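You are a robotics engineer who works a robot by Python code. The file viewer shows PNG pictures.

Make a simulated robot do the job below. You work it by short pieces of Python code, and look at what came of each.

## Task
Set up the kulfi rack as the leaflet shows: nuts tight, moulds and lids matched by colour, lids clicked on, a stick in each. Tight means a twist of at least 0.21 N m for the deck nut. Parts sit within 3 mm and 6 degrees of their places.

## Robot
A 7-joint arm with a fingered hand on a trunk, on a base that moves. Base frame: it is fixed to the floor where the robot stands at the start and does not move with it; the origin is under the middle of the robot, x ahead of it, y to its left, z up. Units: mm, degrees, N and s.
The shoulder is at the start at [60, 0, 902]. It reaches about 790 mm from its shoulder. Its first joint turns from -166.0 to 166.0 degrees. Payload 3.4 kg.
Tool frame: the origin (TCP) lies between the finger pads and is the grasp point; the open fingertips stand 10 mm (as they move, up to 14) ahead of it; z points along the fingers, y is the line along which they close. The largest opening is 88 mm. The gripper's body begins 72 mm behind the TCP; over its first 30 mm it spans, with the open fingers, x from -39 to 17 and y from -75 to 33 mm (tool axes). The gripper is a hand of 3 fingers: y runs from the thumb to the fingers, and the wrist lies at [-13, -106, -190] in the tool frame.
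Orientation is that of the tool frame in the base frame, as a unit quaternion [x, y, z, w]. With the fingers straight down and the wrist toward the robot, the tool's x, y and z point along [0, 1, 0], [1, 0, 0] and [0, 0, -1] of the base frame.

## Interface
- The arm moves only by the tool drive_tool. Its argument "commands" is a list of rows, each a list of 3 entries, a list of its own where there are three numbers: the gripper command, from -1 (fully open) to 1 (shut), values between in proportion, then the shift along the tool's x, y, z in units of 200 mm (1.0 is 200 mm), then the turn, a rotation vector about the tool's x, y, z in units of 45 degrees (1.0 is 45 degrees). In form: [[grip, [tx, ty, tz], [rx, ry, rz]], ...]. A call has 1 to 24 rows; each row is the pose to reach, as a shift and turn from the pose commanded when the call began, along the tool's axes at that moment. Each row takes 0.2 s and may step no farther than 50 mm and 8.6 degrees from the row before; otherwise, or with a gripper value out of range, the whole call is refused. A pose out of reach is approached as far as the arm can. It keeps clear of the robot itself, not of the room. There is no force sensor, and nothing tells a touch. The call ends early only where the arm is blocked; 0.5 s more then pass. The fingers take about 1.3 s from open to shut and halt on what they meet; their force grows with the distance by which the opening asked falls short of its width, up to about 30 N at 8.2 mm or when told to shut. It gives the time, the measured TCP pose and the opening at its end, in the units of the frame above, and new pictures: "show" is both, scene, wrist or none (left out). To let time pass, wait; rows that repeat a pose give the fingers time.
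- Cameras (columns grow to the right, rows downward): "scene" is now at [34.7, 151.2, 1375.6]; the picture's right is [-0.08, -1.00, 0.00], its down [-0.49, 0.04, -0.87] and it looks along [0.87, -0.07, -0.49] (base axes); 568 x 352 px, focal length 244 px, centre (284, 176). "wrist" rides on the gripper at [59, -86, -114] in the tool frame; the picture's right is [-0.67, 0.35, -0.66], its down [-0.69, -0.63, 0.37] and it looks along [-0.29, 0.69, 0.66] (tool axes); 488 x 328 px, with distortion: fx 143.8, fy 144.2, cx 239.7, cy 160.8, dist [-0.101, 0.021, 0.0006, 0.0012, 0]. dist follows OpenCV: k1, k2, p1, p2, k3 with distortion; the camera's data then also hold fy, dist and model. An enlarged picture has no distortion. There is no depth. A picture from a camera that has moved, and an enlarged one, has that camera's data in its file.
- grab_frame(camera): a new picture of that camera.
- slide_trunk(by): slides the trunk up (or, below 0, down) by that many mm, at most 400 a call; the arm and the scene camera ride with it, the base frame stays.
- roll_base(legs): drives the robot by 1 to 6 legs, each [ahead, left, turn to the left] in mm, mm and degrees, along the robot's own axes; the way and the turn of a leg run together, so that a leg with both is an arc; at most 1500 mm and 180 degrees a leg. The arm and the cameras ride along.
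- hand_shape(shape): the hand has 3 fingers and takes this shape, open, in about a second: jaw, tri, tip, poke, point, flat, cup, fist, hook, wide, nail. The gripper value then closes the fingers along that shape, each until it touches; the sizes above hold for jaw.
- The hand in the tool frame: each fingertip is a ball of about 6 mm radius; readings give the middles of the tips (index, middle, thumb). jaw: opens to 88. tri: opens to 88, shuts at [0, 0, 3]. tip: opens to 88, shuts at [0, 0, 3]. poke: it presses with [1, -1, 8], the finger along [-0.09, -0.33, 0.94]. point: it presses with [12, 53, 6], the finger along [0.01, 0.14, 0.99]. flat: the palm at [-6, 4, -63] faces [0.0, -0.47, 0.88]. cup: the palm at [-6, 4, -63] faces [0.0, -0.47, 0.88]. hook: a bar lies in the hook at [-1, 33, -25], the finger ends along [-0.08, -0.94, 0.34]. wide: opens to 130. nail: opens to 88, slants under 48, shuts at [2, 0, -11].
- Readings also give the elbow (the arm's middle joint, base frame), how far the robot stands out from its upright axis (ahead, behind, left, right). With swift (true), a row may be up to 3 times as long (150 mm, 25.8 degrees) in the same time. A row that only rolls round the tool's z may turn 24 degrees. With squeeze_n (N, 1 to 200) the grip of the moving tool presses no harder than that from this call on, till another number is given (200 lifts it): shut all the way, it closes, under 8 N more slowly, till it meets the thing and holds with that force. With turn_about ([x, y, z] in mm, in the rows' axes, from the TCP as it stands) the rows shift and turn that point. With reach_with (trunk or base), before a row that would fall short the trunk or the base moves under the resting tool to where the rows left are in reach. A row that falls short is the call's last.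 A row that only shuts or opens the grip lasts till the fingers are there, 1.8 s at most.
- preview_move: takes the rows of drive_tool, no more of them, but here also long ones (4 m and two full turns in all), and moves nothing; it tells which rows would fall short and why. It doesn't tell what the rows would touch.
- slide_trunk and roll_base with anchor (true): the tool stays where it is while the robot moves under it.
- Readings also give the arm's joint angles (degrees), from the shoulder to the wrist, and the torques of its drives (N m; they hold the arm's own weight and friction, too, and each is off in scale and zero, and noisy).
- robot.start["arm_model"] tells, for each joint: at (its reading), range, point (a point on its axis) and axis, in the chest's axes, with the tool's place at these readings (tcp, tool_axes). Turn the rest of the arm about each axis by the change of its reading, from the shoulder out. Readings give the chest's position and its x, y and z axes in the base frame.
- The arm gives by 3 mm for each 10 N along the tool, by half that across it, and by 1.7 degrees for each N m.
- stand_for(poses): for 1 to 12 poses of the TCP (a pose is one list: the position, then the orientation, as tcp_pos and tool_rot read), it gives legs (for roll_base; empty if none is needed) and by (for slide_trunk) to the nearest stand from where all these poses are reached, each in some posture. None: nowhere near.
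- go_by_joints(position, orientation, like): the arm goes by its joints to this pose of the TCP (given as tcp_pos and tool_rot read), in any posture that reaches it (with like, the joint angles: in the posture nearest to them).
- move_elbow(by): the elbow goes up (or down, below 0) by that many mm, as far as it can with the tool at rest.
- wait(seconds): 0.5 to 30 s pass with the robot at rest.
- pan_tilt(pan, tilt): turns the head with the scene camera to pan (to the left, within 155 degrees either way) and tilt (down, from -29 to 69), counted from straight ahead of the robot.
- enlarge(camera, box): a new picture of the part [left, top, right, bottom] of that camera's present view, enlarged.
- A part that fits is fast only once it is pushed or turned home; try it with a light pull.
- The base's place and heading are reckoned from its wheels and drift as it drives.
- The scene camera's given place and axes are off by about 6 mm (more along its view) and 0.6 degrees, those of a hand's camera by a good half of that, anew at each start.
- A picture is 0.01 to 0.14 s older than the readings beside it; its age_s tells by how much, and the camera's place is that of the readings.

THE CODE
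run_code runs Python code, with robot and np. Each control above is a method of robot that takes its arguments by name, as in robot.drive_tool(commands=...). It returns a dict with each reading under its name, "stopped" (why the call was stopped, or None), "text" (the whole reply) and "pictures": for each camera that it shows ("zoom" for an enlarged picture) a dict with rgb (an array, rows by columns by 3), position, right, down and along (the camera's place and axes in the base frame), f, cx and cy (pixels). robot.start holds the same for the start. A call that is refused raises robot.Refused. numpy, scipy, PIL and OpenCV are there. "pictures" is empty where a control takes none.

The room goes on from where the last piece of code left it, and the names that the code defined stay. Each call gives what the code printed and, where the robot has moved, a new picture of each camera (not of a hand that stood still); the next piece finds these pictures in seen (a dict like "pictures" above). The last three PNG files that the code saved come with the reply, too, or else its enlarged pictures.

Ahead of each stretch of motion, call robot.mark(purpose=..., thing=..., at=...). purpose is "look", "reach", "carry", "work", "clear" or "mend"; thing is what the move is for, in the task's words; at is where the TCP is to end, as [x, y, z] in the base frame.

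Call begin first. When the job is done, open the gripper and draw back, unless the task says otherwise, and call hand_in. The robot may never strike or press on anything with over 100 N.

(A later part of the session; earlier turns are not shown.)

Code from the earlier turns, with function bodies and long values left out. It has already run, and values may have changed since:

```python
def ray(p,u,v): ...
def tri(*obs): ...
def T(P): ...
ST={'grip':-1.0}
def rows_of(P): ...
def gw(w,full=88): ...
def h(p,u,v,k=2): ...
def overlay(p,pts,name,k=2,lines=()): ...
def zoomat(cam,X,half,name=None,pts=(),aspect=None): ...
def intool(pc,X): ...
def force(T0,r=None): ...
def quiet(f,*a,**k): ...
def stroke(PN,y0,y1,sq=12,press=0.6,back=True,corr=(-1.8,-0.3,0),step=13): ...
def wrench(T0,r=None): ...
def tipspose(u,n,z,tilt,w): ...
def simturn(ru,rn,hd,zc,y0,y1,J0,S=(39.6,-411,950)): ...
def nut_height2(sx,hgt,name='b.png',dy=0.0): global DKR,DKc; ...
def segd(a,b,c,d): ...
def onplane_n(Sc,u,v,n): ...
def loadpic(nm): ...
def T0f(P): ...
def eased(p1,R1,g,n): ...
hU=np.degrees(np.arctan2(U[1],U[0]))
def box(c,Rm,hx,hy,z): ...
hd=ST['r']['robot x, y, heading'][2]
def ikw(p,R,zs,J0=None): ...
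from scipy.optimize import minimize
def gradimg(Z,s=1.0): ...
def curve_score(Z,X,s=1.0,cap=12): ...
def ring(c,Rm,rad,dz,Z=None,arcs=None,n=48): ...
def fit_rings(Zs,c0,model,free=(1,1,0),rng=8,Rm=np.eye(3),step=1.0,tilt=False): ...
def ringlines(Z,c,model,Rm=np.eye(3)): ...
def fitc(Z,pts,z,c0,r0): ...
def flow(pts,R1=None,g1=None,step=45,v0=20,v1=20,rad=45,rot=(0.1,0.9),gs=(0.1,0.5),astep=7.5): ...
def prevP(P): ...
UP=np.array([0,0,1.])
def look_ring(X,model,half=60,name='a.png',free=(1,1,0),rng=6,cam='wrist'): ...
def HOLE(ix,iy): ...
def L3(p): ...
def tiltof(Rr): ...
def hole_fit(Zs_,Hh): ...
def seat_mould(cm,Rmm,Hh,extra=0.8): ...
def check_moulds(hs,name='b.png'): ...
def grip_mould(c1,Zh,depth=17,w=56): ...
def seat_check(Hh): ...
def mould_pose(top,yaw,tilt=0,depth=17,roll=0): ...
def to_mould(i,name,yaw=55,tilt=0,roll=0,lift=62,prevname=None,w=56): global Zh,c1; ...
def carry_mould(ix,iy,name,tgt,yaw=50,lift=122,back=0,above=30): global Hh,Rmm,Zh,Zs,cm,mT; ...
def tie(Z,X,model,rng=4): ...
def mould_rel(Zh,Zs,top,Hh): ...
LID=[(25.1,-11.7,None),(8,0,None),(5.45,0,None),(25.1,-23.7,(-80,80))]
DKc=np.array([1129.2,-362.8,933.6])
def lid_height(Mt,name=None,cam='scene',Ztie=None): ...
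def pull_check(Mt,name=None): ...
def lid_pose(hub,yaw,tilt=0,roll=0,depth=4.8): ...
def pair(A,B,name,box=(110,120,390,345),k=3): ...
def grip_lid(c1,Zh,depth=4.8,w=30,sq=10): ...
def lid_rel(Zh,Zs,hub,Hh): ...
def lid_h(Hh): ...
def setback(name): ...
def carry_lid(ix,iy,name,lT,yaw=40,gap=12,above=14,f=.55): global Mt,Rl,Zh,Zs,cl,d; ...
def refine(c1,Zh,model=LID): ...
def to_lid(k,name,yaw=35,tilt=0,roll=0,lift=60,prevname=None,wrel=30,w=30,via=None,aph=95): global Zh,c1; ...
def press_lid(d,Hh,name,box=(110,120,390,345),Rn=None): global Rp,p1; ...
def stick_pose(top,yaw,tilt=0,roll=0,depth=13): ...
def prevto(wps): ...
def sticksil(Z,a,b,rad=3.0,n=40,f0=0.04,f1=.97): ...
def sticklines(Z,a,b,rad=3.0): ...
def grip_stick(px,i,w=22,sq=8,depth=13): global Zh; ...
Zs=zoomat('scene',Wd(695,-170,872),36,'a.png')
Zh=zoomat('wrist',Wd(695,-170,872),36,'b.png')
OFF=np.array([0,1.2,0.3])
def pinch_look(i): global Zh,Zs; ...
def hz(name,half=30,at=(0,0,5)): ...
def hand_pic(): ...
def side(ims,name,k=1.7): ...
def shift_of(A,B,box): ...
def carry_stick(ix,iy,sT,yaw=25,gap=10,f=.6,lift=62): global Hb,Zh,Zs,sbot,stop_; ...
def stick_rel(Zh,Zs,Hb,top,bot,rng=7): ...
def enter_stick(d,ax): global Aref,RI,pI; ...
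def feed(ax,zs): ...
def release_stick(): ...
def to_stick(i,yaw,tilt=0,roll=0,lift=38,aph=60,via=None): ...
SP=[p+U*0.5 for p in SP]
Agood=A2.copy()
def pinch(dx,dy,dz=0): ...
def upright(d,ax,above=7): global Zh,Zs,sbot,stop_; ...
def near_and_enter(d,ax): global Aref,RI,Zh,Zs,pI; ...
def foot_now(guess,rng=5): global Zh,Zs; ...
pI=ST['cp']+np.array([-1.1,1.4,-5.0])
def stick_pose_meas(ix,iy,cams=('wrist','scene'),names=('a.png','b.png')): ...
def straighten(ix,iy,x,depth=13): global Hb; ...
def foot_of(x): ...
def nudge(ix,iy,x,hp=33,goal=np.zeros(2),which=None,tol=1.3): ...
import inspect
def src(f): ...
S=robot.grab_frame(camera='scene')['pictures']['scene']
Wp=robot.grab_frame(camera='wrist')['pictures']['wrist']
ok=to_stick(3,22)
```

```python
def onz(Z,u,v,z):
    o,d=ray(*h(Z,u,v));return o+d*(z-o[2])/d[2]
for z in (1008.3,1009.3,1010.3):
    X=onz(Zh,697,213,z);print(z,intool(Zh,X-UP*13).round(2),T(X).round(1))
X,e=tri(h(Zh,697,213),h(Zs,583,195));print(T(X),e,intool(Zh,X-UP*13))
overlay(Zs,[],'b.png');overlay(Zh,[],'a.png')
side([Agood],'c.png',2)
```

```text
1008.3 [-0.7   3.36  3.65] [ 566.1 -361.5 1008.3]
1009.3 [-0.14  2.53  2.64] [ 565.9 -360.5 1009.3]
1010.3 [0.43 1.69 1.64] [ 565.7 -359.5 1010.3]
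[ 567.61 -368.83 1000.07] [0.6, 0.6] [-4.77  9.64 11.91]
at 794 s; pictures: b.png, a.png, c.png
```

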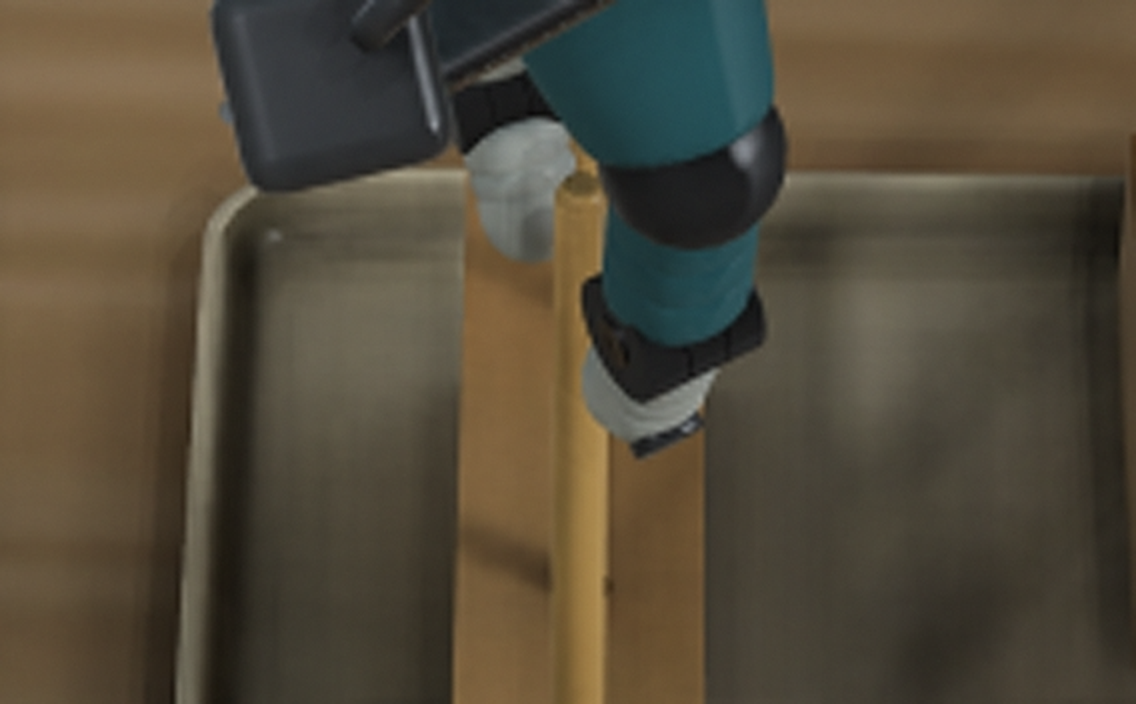

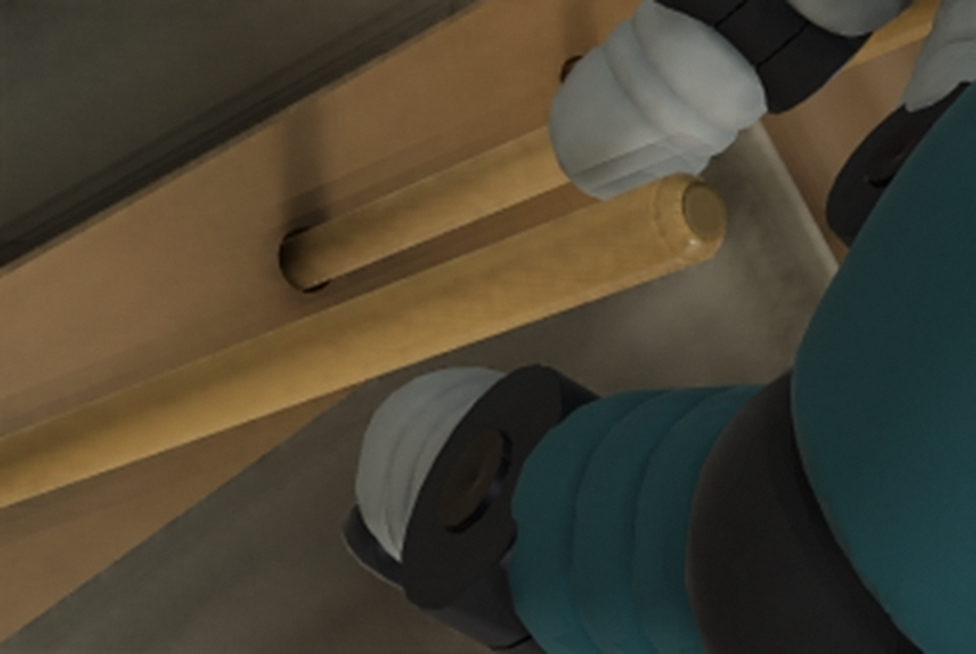

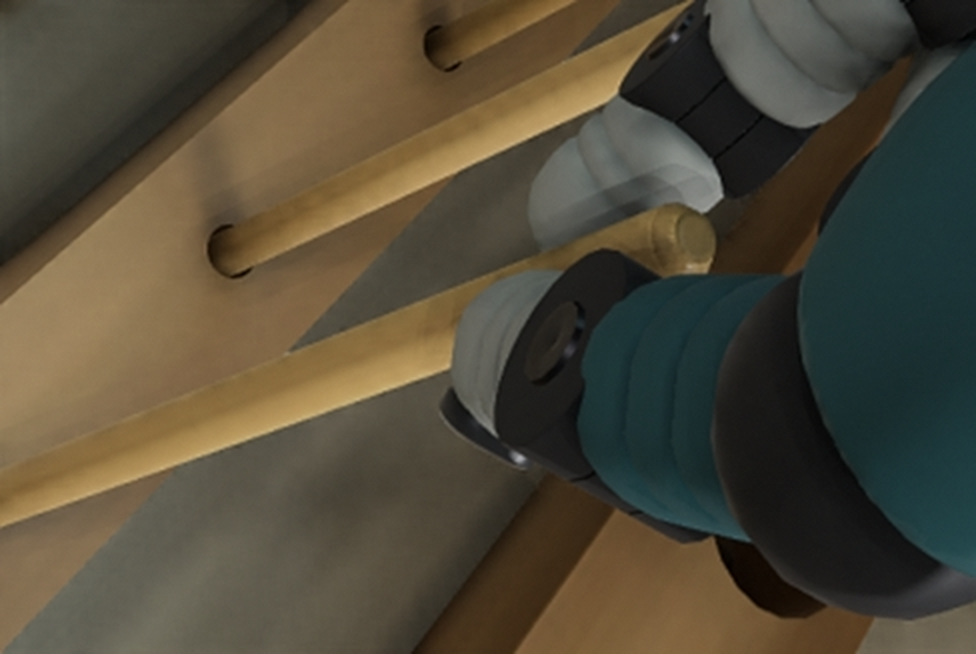

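```python
pinch(-0.6,3.0)
```

```text
4.9 [[1.0, 5.0, 2.7], [-7.6, -2.7, -43.5], [-0.8, -8.6, 1.2]]
[[1.0, 5.0, 2.7], [-6.6, -3.1, -45.3], [-0.6, -8.0, 1.1]]
vs good (np.int64(-3), np.int64(7), 0.57) (np.int64(-2), np.int64(6), 0.45)
at 796 s; pictures: scene, wrist, a.png
```

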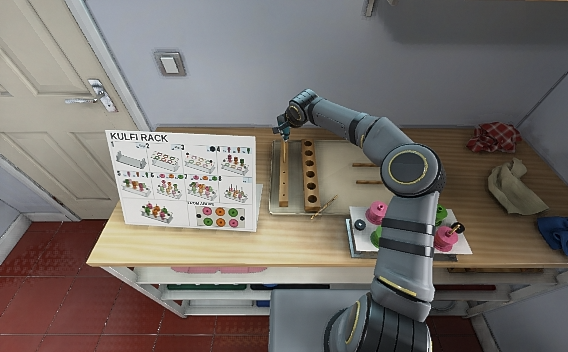

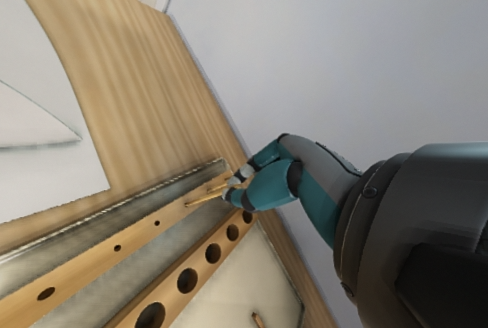

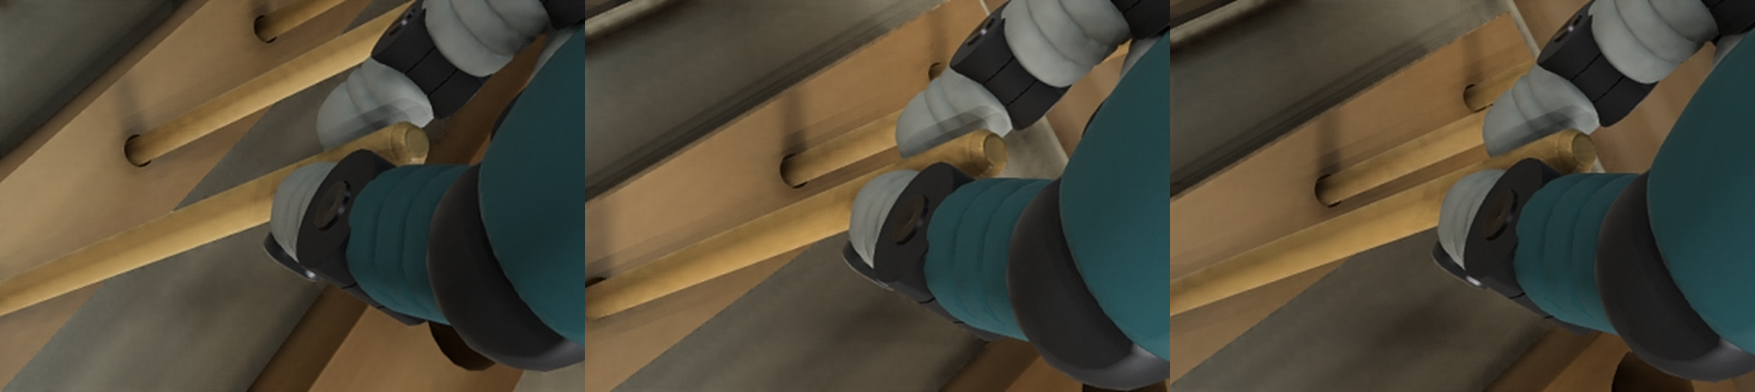

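```python
ok=carry_stick(-1,-1,np.array([0,-0.8,-11.]),yaw=25,lift=45)
if ok: d,ax=stick_rel(Zh,Zs,Hb,stop_,sbot,rng=10)
```

```text
t 800.3 tcp [1040.0, -380.4, 1127.7] tab [ 833.16  -36.84 1127.7 ] w 4.8 stop None J [-46.5, -68.1, -51.7, 130.2, -37.8, 66.0, -17.4]
["joints allow a turn about the tool's z of: [10.0, -150.0]"]
[[1.0, 5.0, 2.7], [-6.6, -3.1, -45.3], [1.1, -7.8, 1.6]] [ 1.26  0.92 -0.8 ] [ 910.56  350.4  1234.5 ]
tie [ 0.22 -0.93  0.  ] [ 0.36 -0.09  0.  ] 0.74 0.69 foot moved [-0.01 -2.89  0.1 ] score 0.86 lean [0.   1.16] hub - foot [  1.61   1.9  -10.88]
at 800 s; pictures: scene, wrist, a.png, b.png
```

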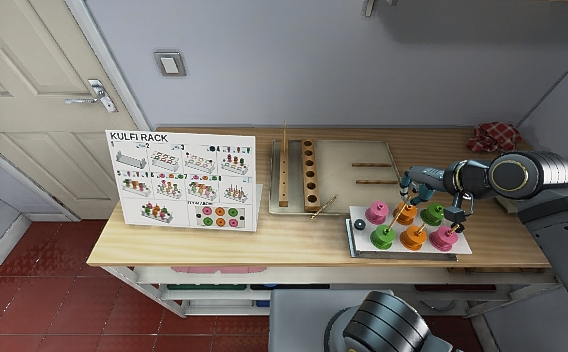

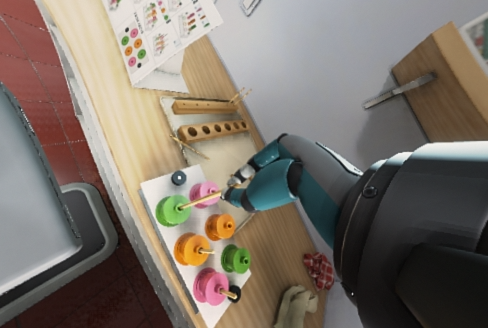

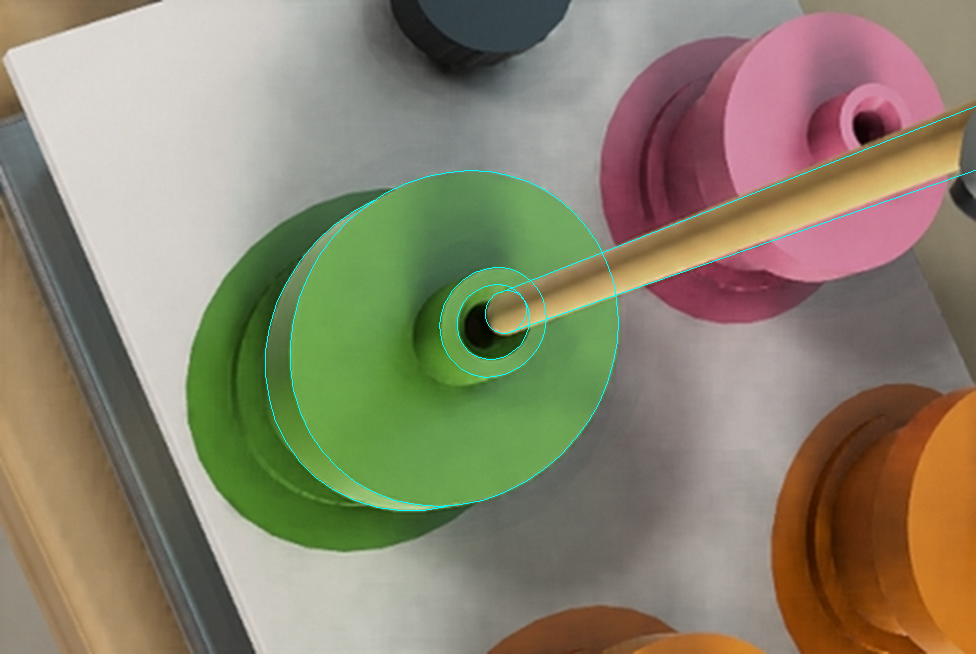

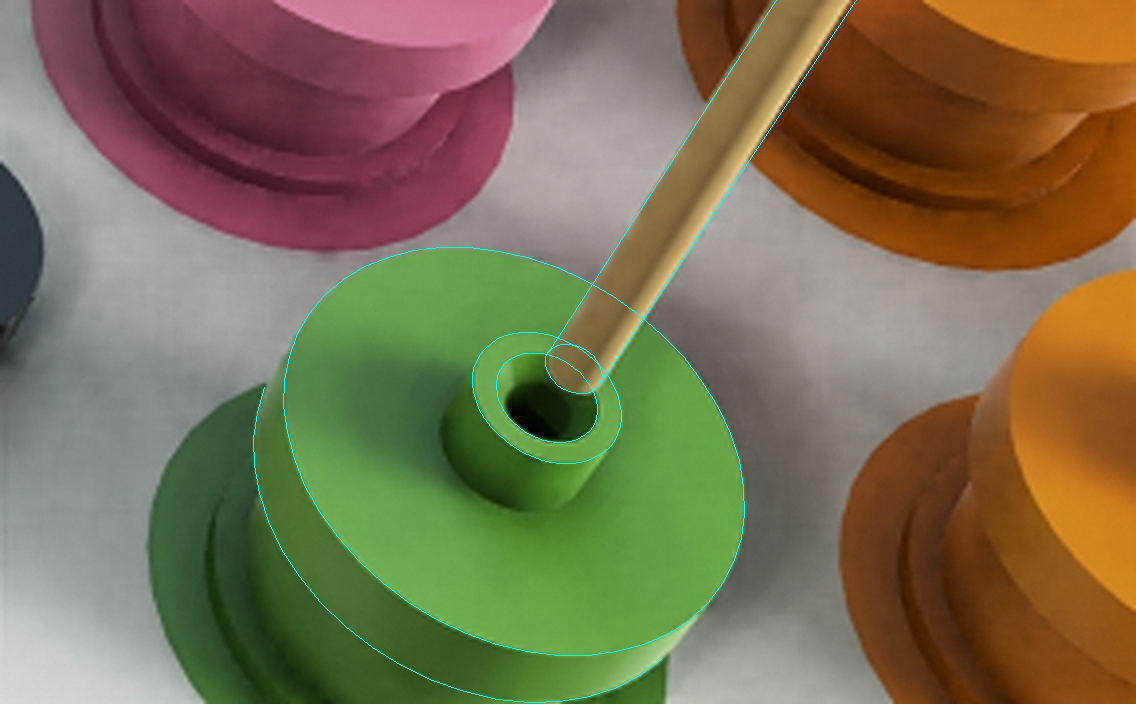

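```python
d,ax=foot_now(d,rng=3)
if np.hypot(*d[:2])<6:
    sh=enter_stick(d,ax)
```

```text
tie [ 0.22 -0.93  0.  ] [ 0.35 -0.09  0.  ] 0.74 0.69 foot moved [ 0.28 -1.04 -0.02] score 0.87 lean [-0.1   1.51] hub - foot [  1.55   2.01 -10.86]
top shift (np.int64(1), np.int64(-1), 0.81)
at 802 s; pictures: scene, wrist, a.png, b.png
```

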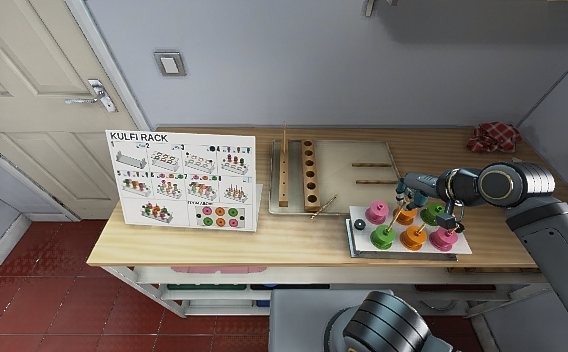

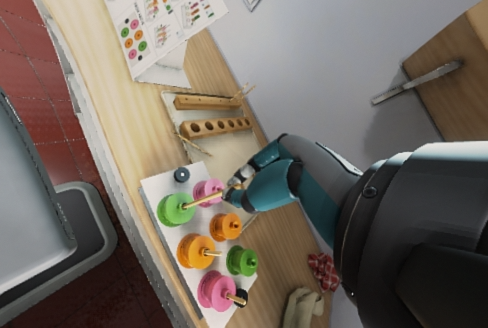

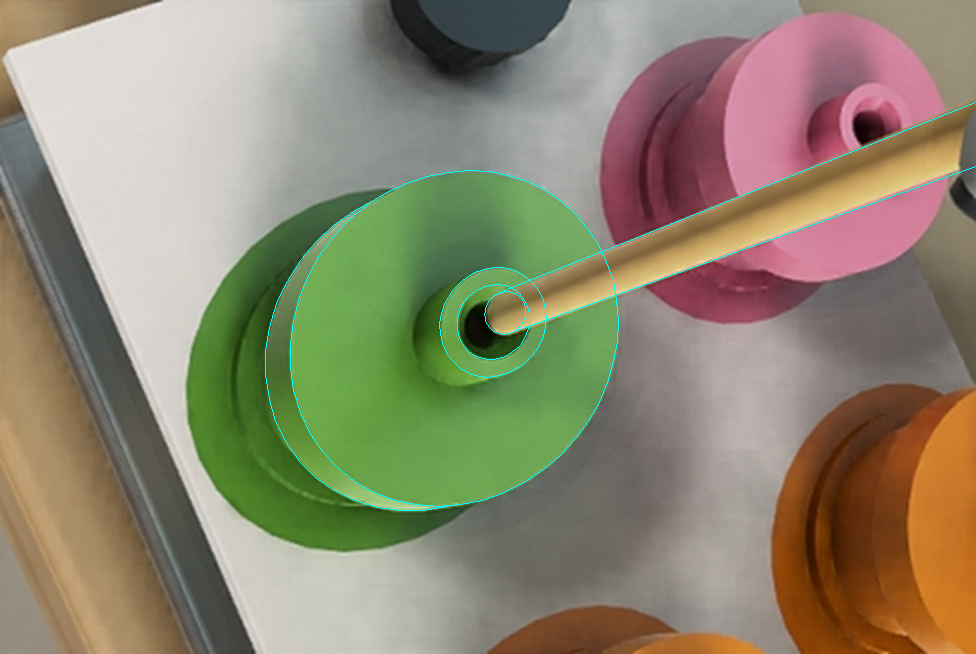

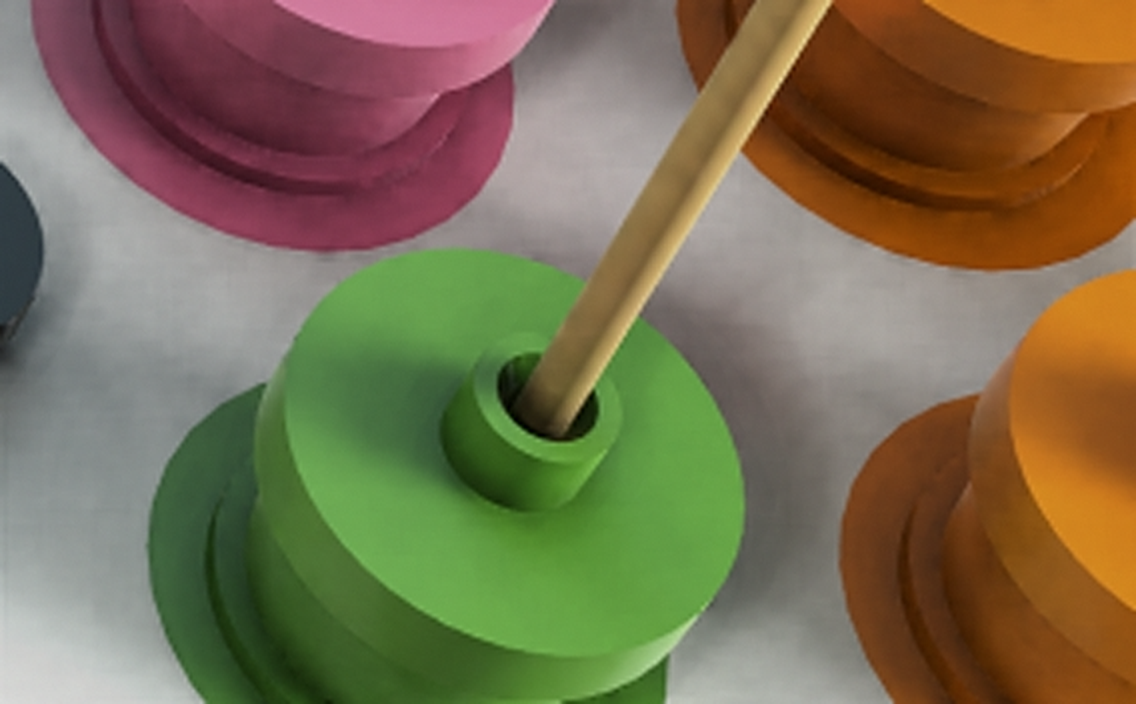

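```python
sh=feed(ax,[24,38,54,68,76])
def lean_now(L,cams=('wrist','scene')):
    # visible part between the hub and the fingers, L mm long
    Zs_=[tie(zoomat(c,Hb+UP*L*.4,48 if c=='wrist' else 28),Hb,LID,3)[0] for c in cams]
    def sc(x,s):
        a=Hb+[x[0],x[1],0];b=Hb+[x[2],x[3],L];v=0
        for Z in Zs_:
            l1,l2=sticksil(Z,a,b,3.0,n=30,f0=.08,f1=1);v+=curve_score(Z,l1,s)+curve_score(Z,l2,s)
        return v-.5*(x[0]**2+x[1]**2)
    g=np.arange(-3,3.1,1.);best=max((sc([x*.15,y*.15,x,y],1.6),x,y) for x in g for y in g)
    x=np.array([best[1]*.15,best[2]*.15,*best[1:]],float)
    for s in (1.6,1.0): x=minimize(lambda x:-sc(x,s),x,method='Nelder-Mead',options=dict(initial_simplex=np.vstack([x,x+np.eye(4)*.5]),xatol=.02,fatol=1e-3)).x
    print('at hub',x[:2].round(2),'up',x[2:].round(2),'lean',np.degrees((x[2:]-x[:2])/L).round(1),'score',round(sc(x,1.)/60/len(cams),2))
    for Z,nm in zip(Zs_,('a.png','b.png')): overlay(Z,[],nm,lines=sticklines(Z,Hb+[x[0],x[1],0],Hb+[x[2],x[3],L])+ringlines(Z,Hb,LID))
    return x
xl=lean_now(40)
```

```text
76 top shift (np.int64(5), np.int64(2), 0.83) [1042.3, -380.8, 1039.4] [[1.0, 5.0, 2.7], [-6.6, -3.1, -45.3], [0.7, -7.7, 1.8]]
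at hub [ 0.5  -0.12] up [0.24 0.89] lean [-0.4  1.4] score 0.88
at 803 s; pictures: scene, wrist, a.png, b.png
```

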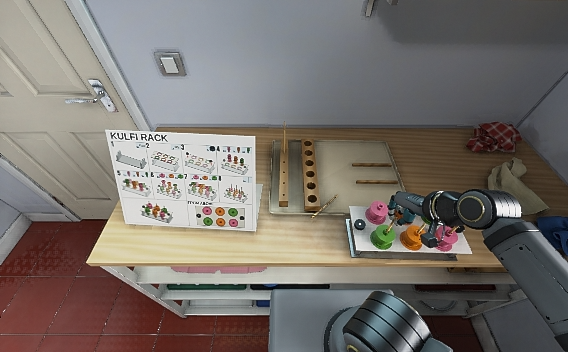

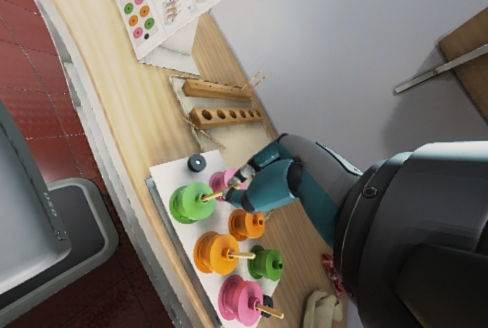

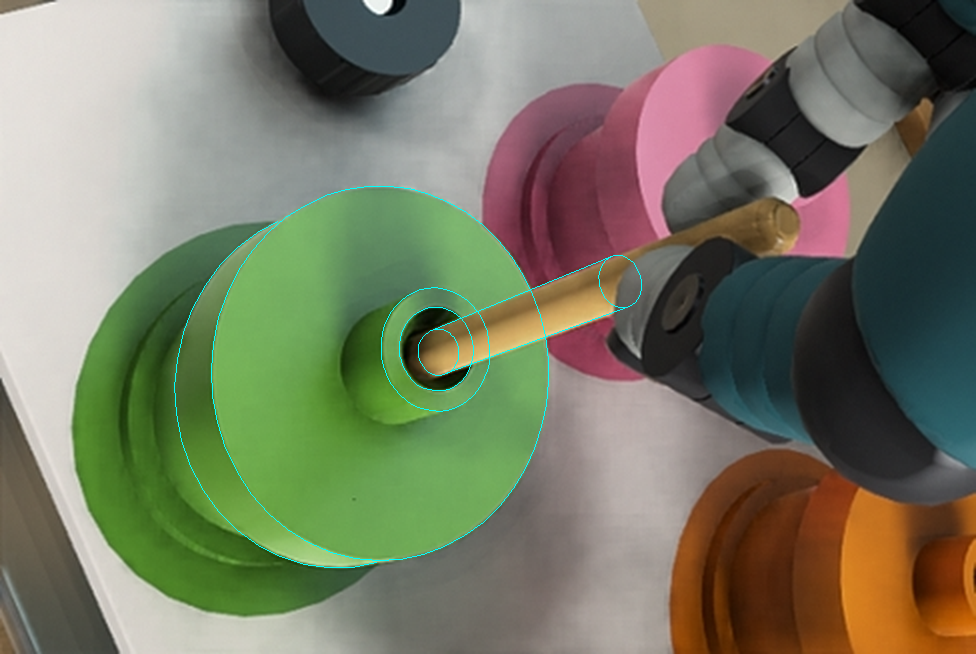

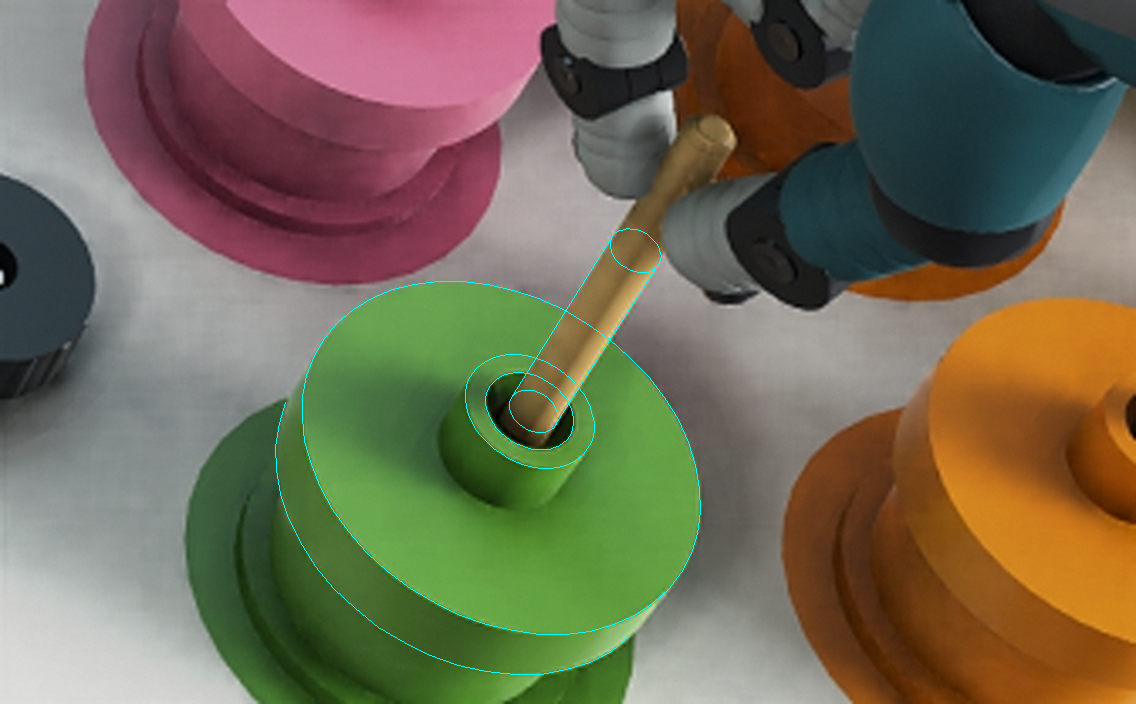

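```python
pI=pI+np.array([0.0,-0.6,0])
sh=feed(ax,[86,96,102,105])
xl=lean_now(17)
Z=zoomat('scene',Hb+UP*15,30);overlay(Z,[],'c.png',lines=sticklines(Z,Hb+UP*38,Hb))
```

```text
105 top shift (np.int64(1), np.int64(0), 0.95) [1043.3, -382.3, 1011.9] [[1.0, 5.0, 2.7], [-6.6, -3.1, -45.3], [1.3, -7.9, 2.2]]
at hub [-0.26 -0.62] up [-0.16 -0.12] lean [0.3 1.7] score 0.75
at 804 s; pictures: scene, wrist, a.png, b.png, c.png
```

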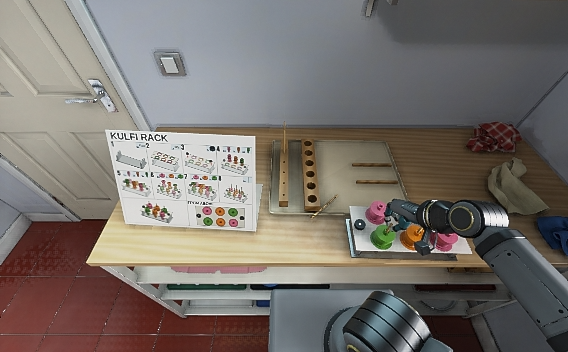

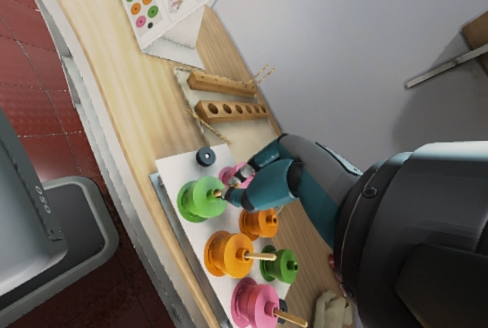

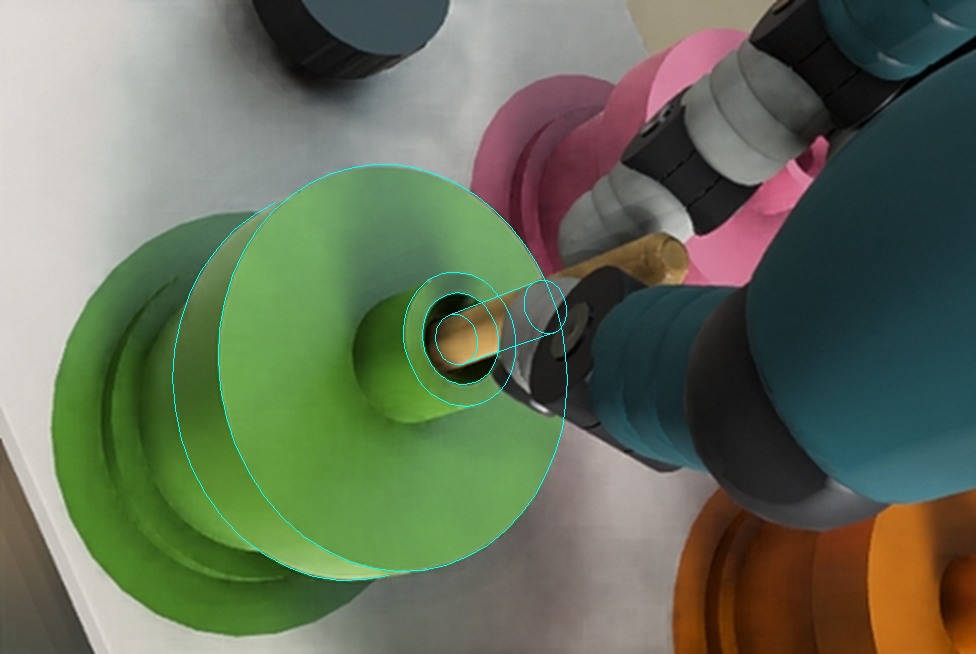

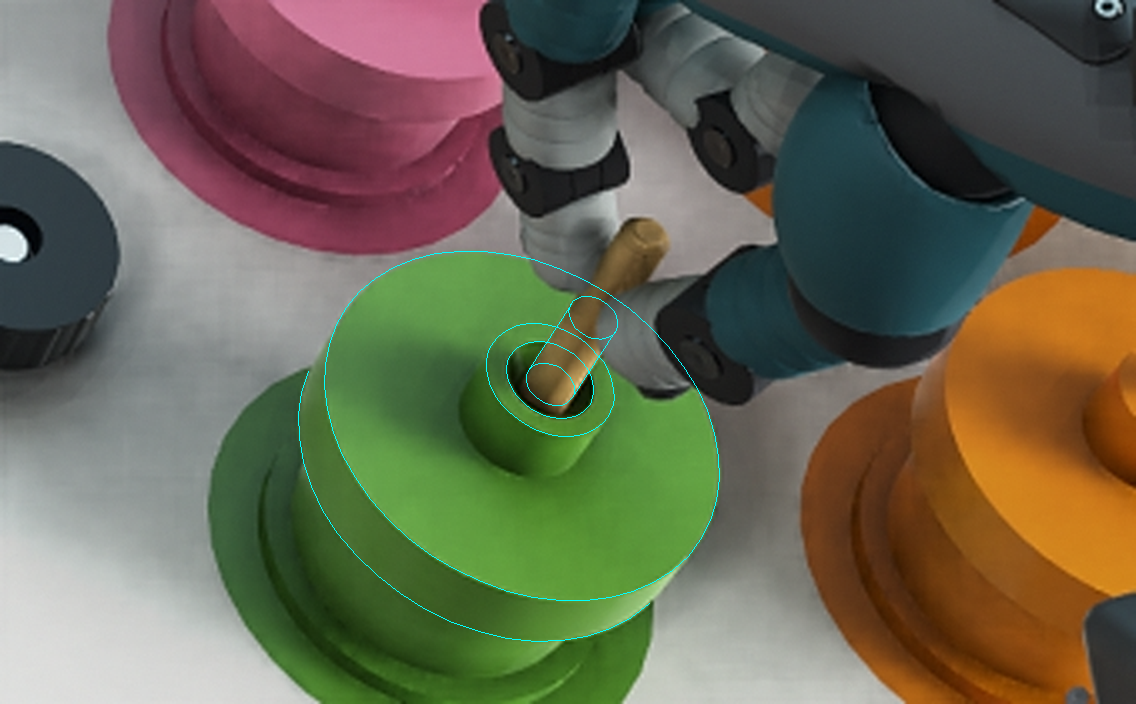

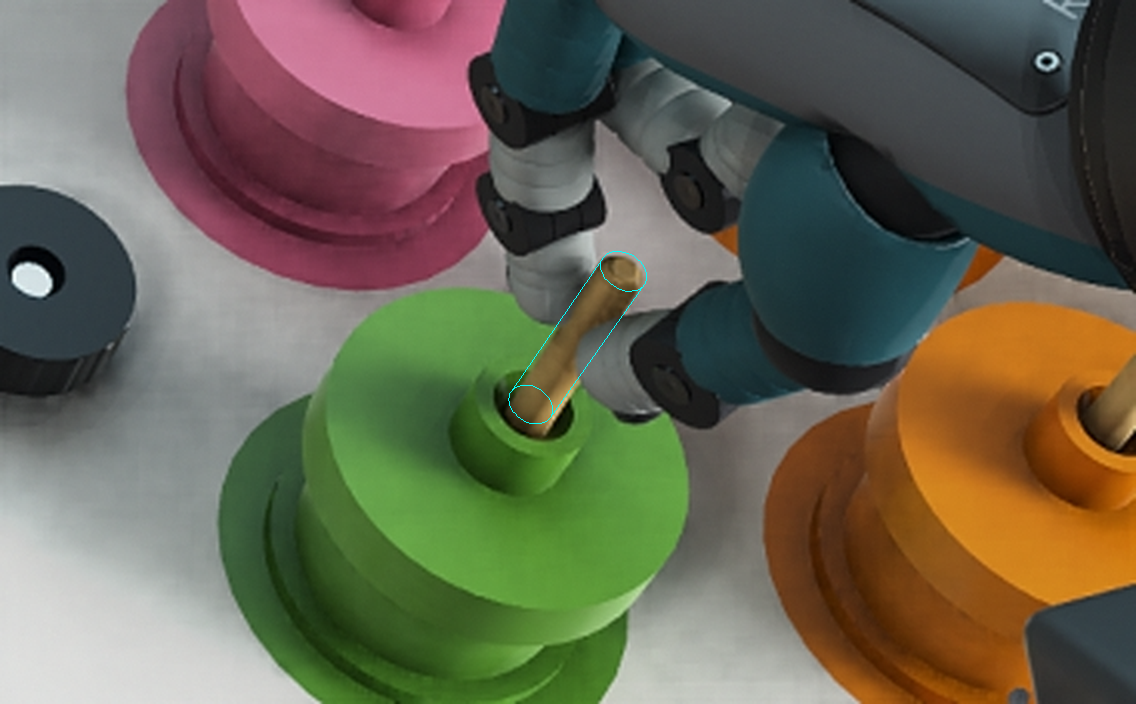

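```python
release_stick()
xFL=stick_pose_meas(-1,-1);print(foot_of(xFL))
```

```text
(-1, -1) lid vs ring [array([-0.1,  0.1,  0. ]), array([-0. , -0.4,  0. ])] at hub [ 0.  -0.3] top [0.5 0.4] height 38.6 lean [0.7 1.2] score 0.85
[-1.33 -2.53]
at 806 s; pictures: scene, wrist, c.png, a.png, b.png
```

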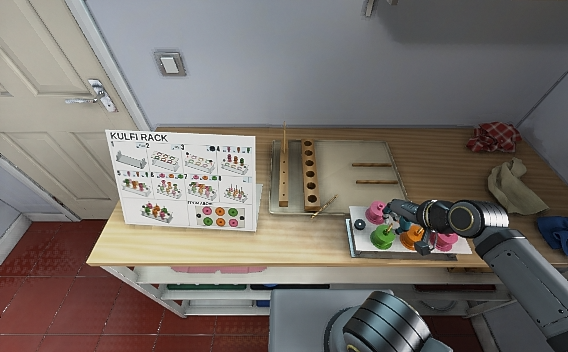

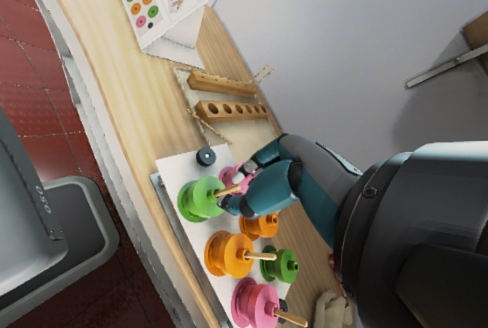

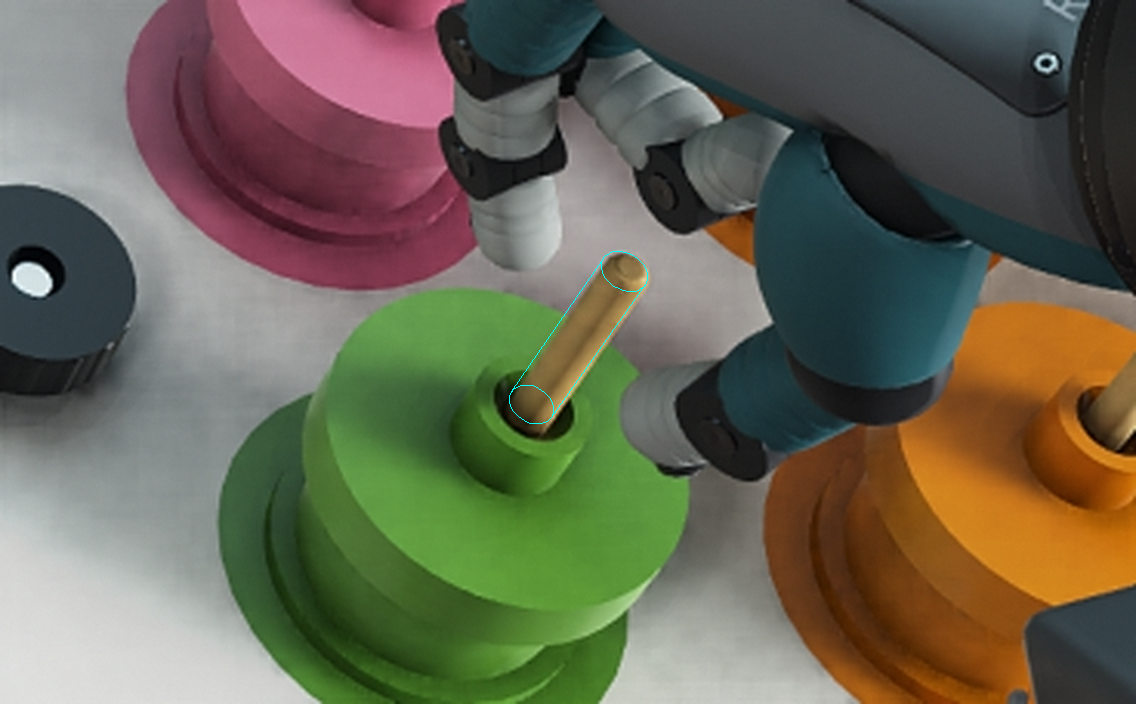

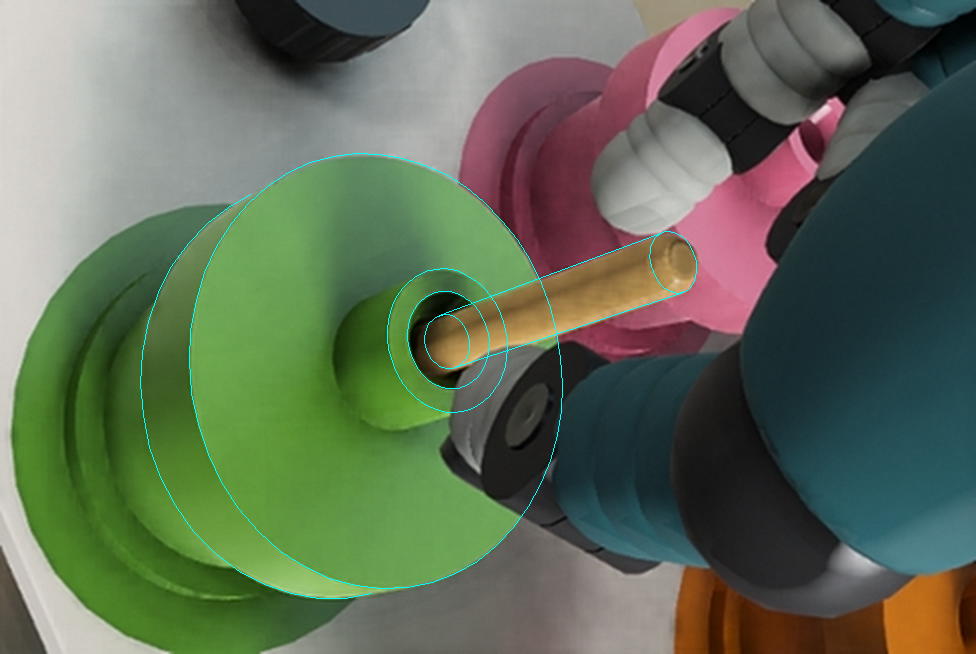

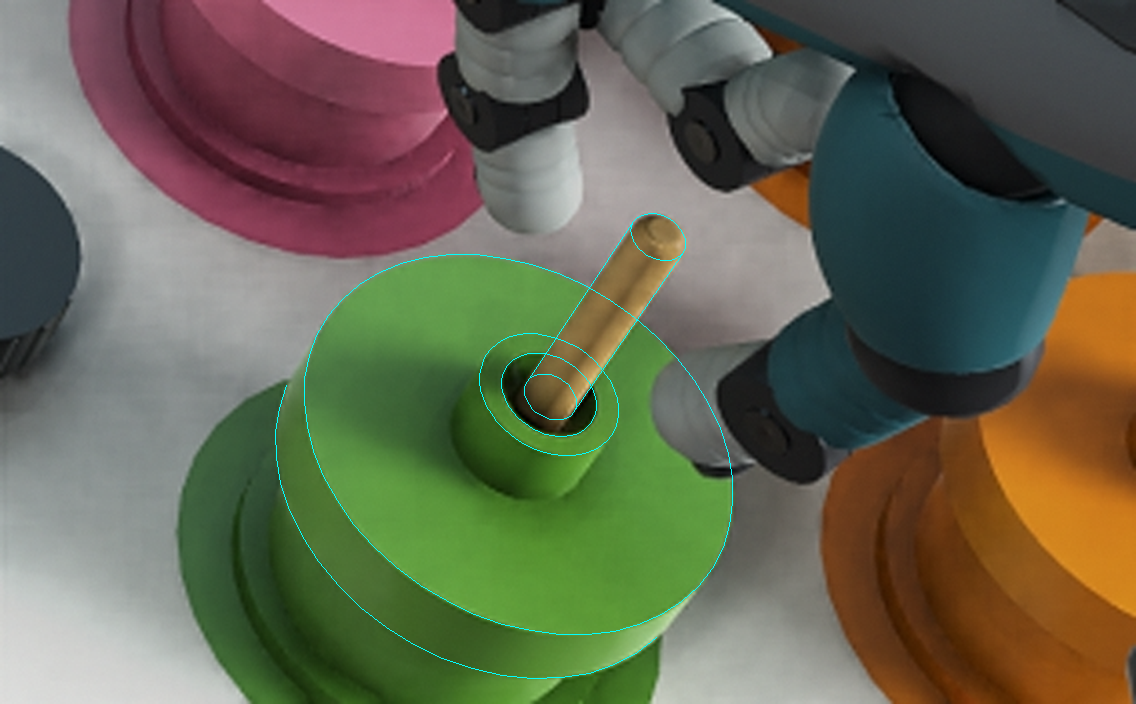

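```python
VIEWS={}
def keep(ix,iy,cam,half=None):
    Hb_=HOLE(ix,iy)+UP*51.0
    Z=zoomat(cam,Hb_+UP*10,half or (48 if cam=='wrist' else 26));Z2,dl,sl=tie(Z,Hb_,LID,3);VIEWS.setdefault((ix,iy),[]).append(Z2);print((ix,iy),cam,dl.round(1),round(sl,2));return Z2
def stick_multi(ix,iy,Zs_=None,names=('a.png','b.png','c.png')):
    Hb_=HOLE(ix,iy)+UP*51.0;Zs_=Zs_ or VIEWS[(ix,iy)]
    def sc(x,s):
        a=Hb_+[x[0],x[1],0];b=Hb_+[x[2],x[3],36.5+x[4]];v=0
        for Z in Zs_:
            l1,l2=sticksil(Z,a,b,3.0,n=30,f0=.1,f1=.97);v+=curve_score(Z,l1,s)+curve_score(Z,l2,s)+1.0*curve_score(Z,ring(b,np.eye(3),3.0,0,Z,(100,260),n=36),s)
        return v-.5*(x[0]**2+x[1]**2)
    g=np.arange(-3,3.1,1.);best=max((sc([x*.15,y*.15,x,y,z],1.6),x,y,z) for x in g for y in g for z in (-1,1,3))
    x=np.array([best[1]*.15,best[2]*.15,*best[1:]],float)
    for s in (1.6,1.0): x=minimize(lambda x:-sc(x,s),x,method='Nelder-Mead',options=dict(initial_simplex=np.vstack([x,x+np.eye(5)*.5]),xatol=.02,fatol=1e-3)).x
    lean=np.degrees((x[2:4]-x[:2])/(36.5+x[4]))
    print((ix,iy),'at hub',x[:2].round(1),'top',x[2:4].round(1),'height',round(38+x[4],1),'lean',lean.round(1),'foot',foot_of(x).round(1),'score',round(sc(x,1.0)/(76*len(Zs_)),2))
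    for Z,nm in zip(Zs_[::-1],names):
        if nm: overlay(Z,[],nm,lines=sticklines(Z,Hb_+[x[0],x[1],0],Hb_+[x[2],x[3],36.5+x[4]])+ringlines(Z,Hb_,LID))
    return x
keep(0,-1,'wrist');keep(1,-1,'wrist',55);keep(-1,-1,'wrist')
stick_multi(0,-1,names=('a.png',));stick_multi(1,-1,names=('b.png',))
for (i,yaw,tilt,roll) in [(4,22,0,0),(4,30,0,0),(4,35,3,-10),(4,45,3,-20),(4,35,10,0),(5,45,3,-20),(5,60,4,-32),(5,40,15,-10)]:
    pg,Rg=stick_pose(SP[i],yaw,tilt,roll);pg=pg+OFF;p0=ST['cp'].copy()
    P=flow([p0+UP*38,pg+UP*60,pg+UP*20,pg],Rg,gw(18),v0=16,v1=8,rad=[14,25,5],rot=(.15,.78),gs=(.2,0))
    t=robot.preview_move(commands=rows_of(P[:23]+[(pg+UP*45,Rg,gw(18))]))['text']
    print((i,yaw,tilt,roll),len(P),t[:230].replace('\n',' | '))
```

```text
(0, -1) wrist [ 0.6 -1.   0. ] 0.75
(1, -1) wrist [ 0.7 -0.1  0. ] 0.67
(-1, -1) wrist [ 0.4 -1.1  0. ] 0.62
(0, -1) at hub [-0.2  0.5] top [1.8 3. ] height 38.2 lean [3.2 3.9] foot [-5.9 -6.6] score 0.96
(1, -1) at hub [-0.2 -0.5] top [-2.6 -0.6] height 40.7 lean [-3.5 -0.2] foot [ 6.1 -0.1] score 0.85
(4, 22, 0, 0) 14 every row is in reach | fingertips at the last pose, as now bent (base frame): [[847.0, 51.0, 1041.0], [858.0, 33.0, 1084.0], [853.0, 19.0, 1042.0]]
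(4, 30, 0, 0) 14 every row is in reach | fingertips at the last pose, as now bent (base frame): [[845.0, 50.0, 1041.0], [858.0, 34.0, 1084.0], [855.0, 20.0, 1042.0]]
(4, 35, 3, -10) 14 every row is in reach | fingertips at the last pose, as now bent (base frame): [[844.0, 49.0, 1042.0], [852.0, 30.0, 1084.0], [857.0, 20.0, 1041.0]]
(4, 45, 3, -20) 14 every row is in reach | fingertips at the last pose, as now bent (base frame): [[841.0, 48.0, 1042.0], [846.0, 26.0, 1083.0], [859.0, 21.0, 1041.0]]
(4, 35, 10, 0) 14 every row is in reach | fingertips at the last pose, as now bent (base frame): [[844.0, 49.0, 1044.0], [861.0, 28.0, 1083.0], [857.0, 20.0, 1039.0]]
(5, 45, 3, -20) 15 every row is in reach | fingertips at the last pose, as now bent (base frame): [[851.0, 98.0, 1041.0], [856.0, 76.0, 1083.0], [869.0, 71.0, 1041.0]]
(5, 60, 4, -32) 15 every row is in reach | fingertips at the last pose, as now bent (base frame): [[848.0, 95.0, 1042.0], [853.0, 68.0, 1080.0], [872.0, 74.0, 1040.0]]
(5, 40, 15, -10) 15 every row is in reach | fingertips at the last pose, as now bent (base frame): [[853.0, 98.0, 1045.0], [867.0, 72.0, 1082.0], [868.0, 71.0, 1038.0]]
at 806 s; pictures: scene, wrist, a.png, b.png
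```

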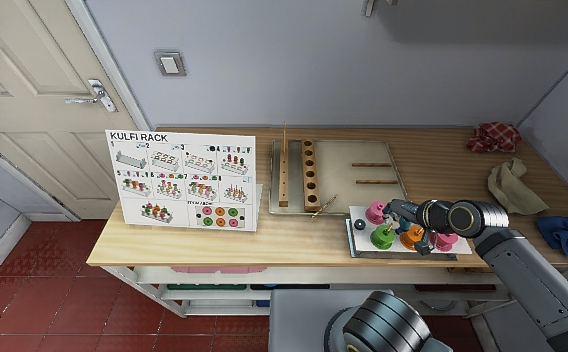

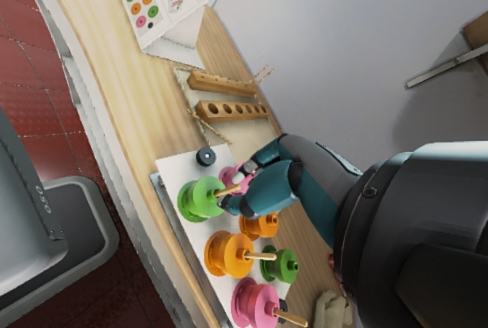

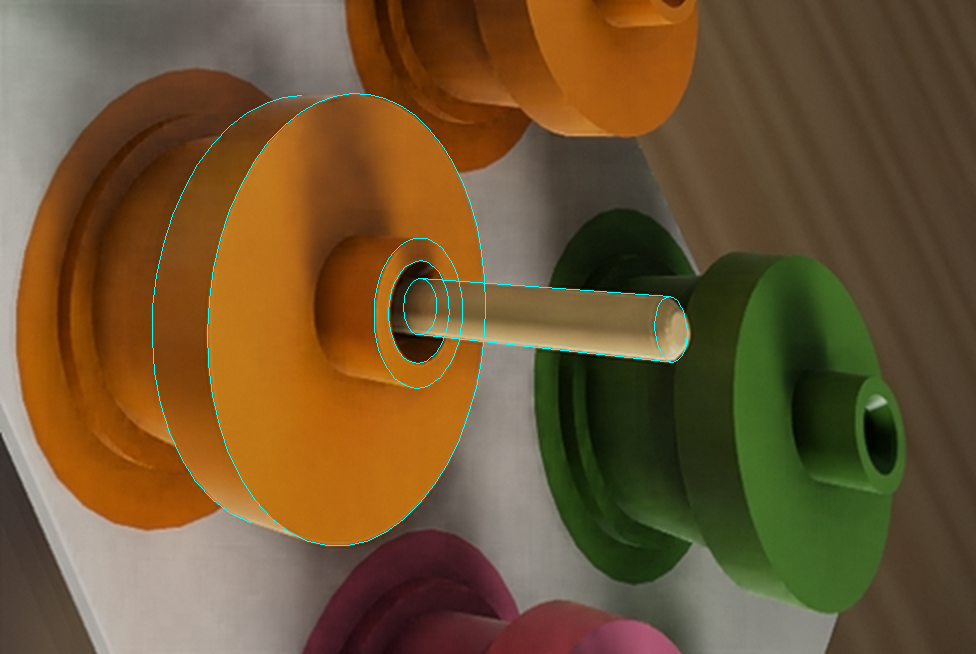

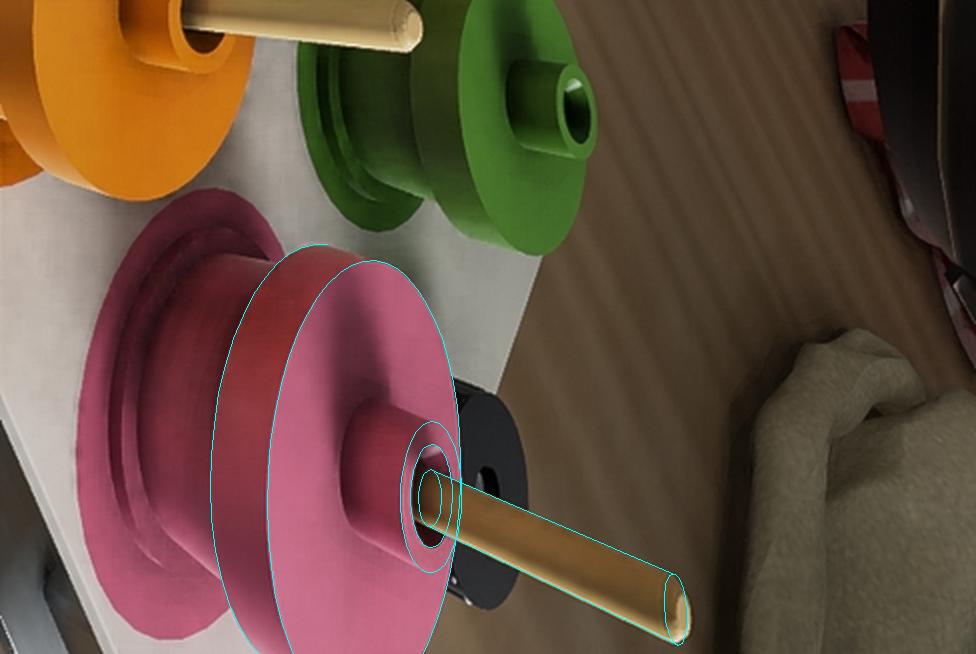

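```python
ch=np.array(ST['r']['chest position']);cx=np.array(ST['r']['chest axes'][0]);SH=ch+60*cx
def wdist(p,R): return np.linalg.norm(p+R@np.array([-13,-106,-190.])-SH)
for (i,yaw,tilt,roll) in [(3,22,0,0),(4,22,0,0),(4,30,0,0),(4,35,3,-10),(4,45,3,-20),(4,25,10,0),(5,25,0,0),(5,45,3,-20),(5,60,4,-32),(5,40,15,-10),(5,25,15,0),(5,25,10,-10)]:
    pg,Rg=stick_pose(SP[i],yaw,tilt,roll);print((i,yaw,tilt,roll),round(wdist(pg,Rg)),round(wdist(pg+UP*65,Rg)))
```

```text
(3, 22, 0, 0) 493 506
(4, 22, 0, 0) 541 553
(4, 30, 0, 0) 547 559
(4, 35, 3, -10) 527 539
(4, 45, 3, -20) 515 527
(4, 25, 10, 0) 510 520
(5, 25, 0, 0) 592 604
(5, 45, 3, -20) 564 575
(5, 60, 4, -32) 543 552
(5, 40, 15, -10) 546 555
(5, 25, 15, 0) 545 553
(5, 25, 10, -10) 551 561
at 806 s; pictures: none, as the robot has not moved
```

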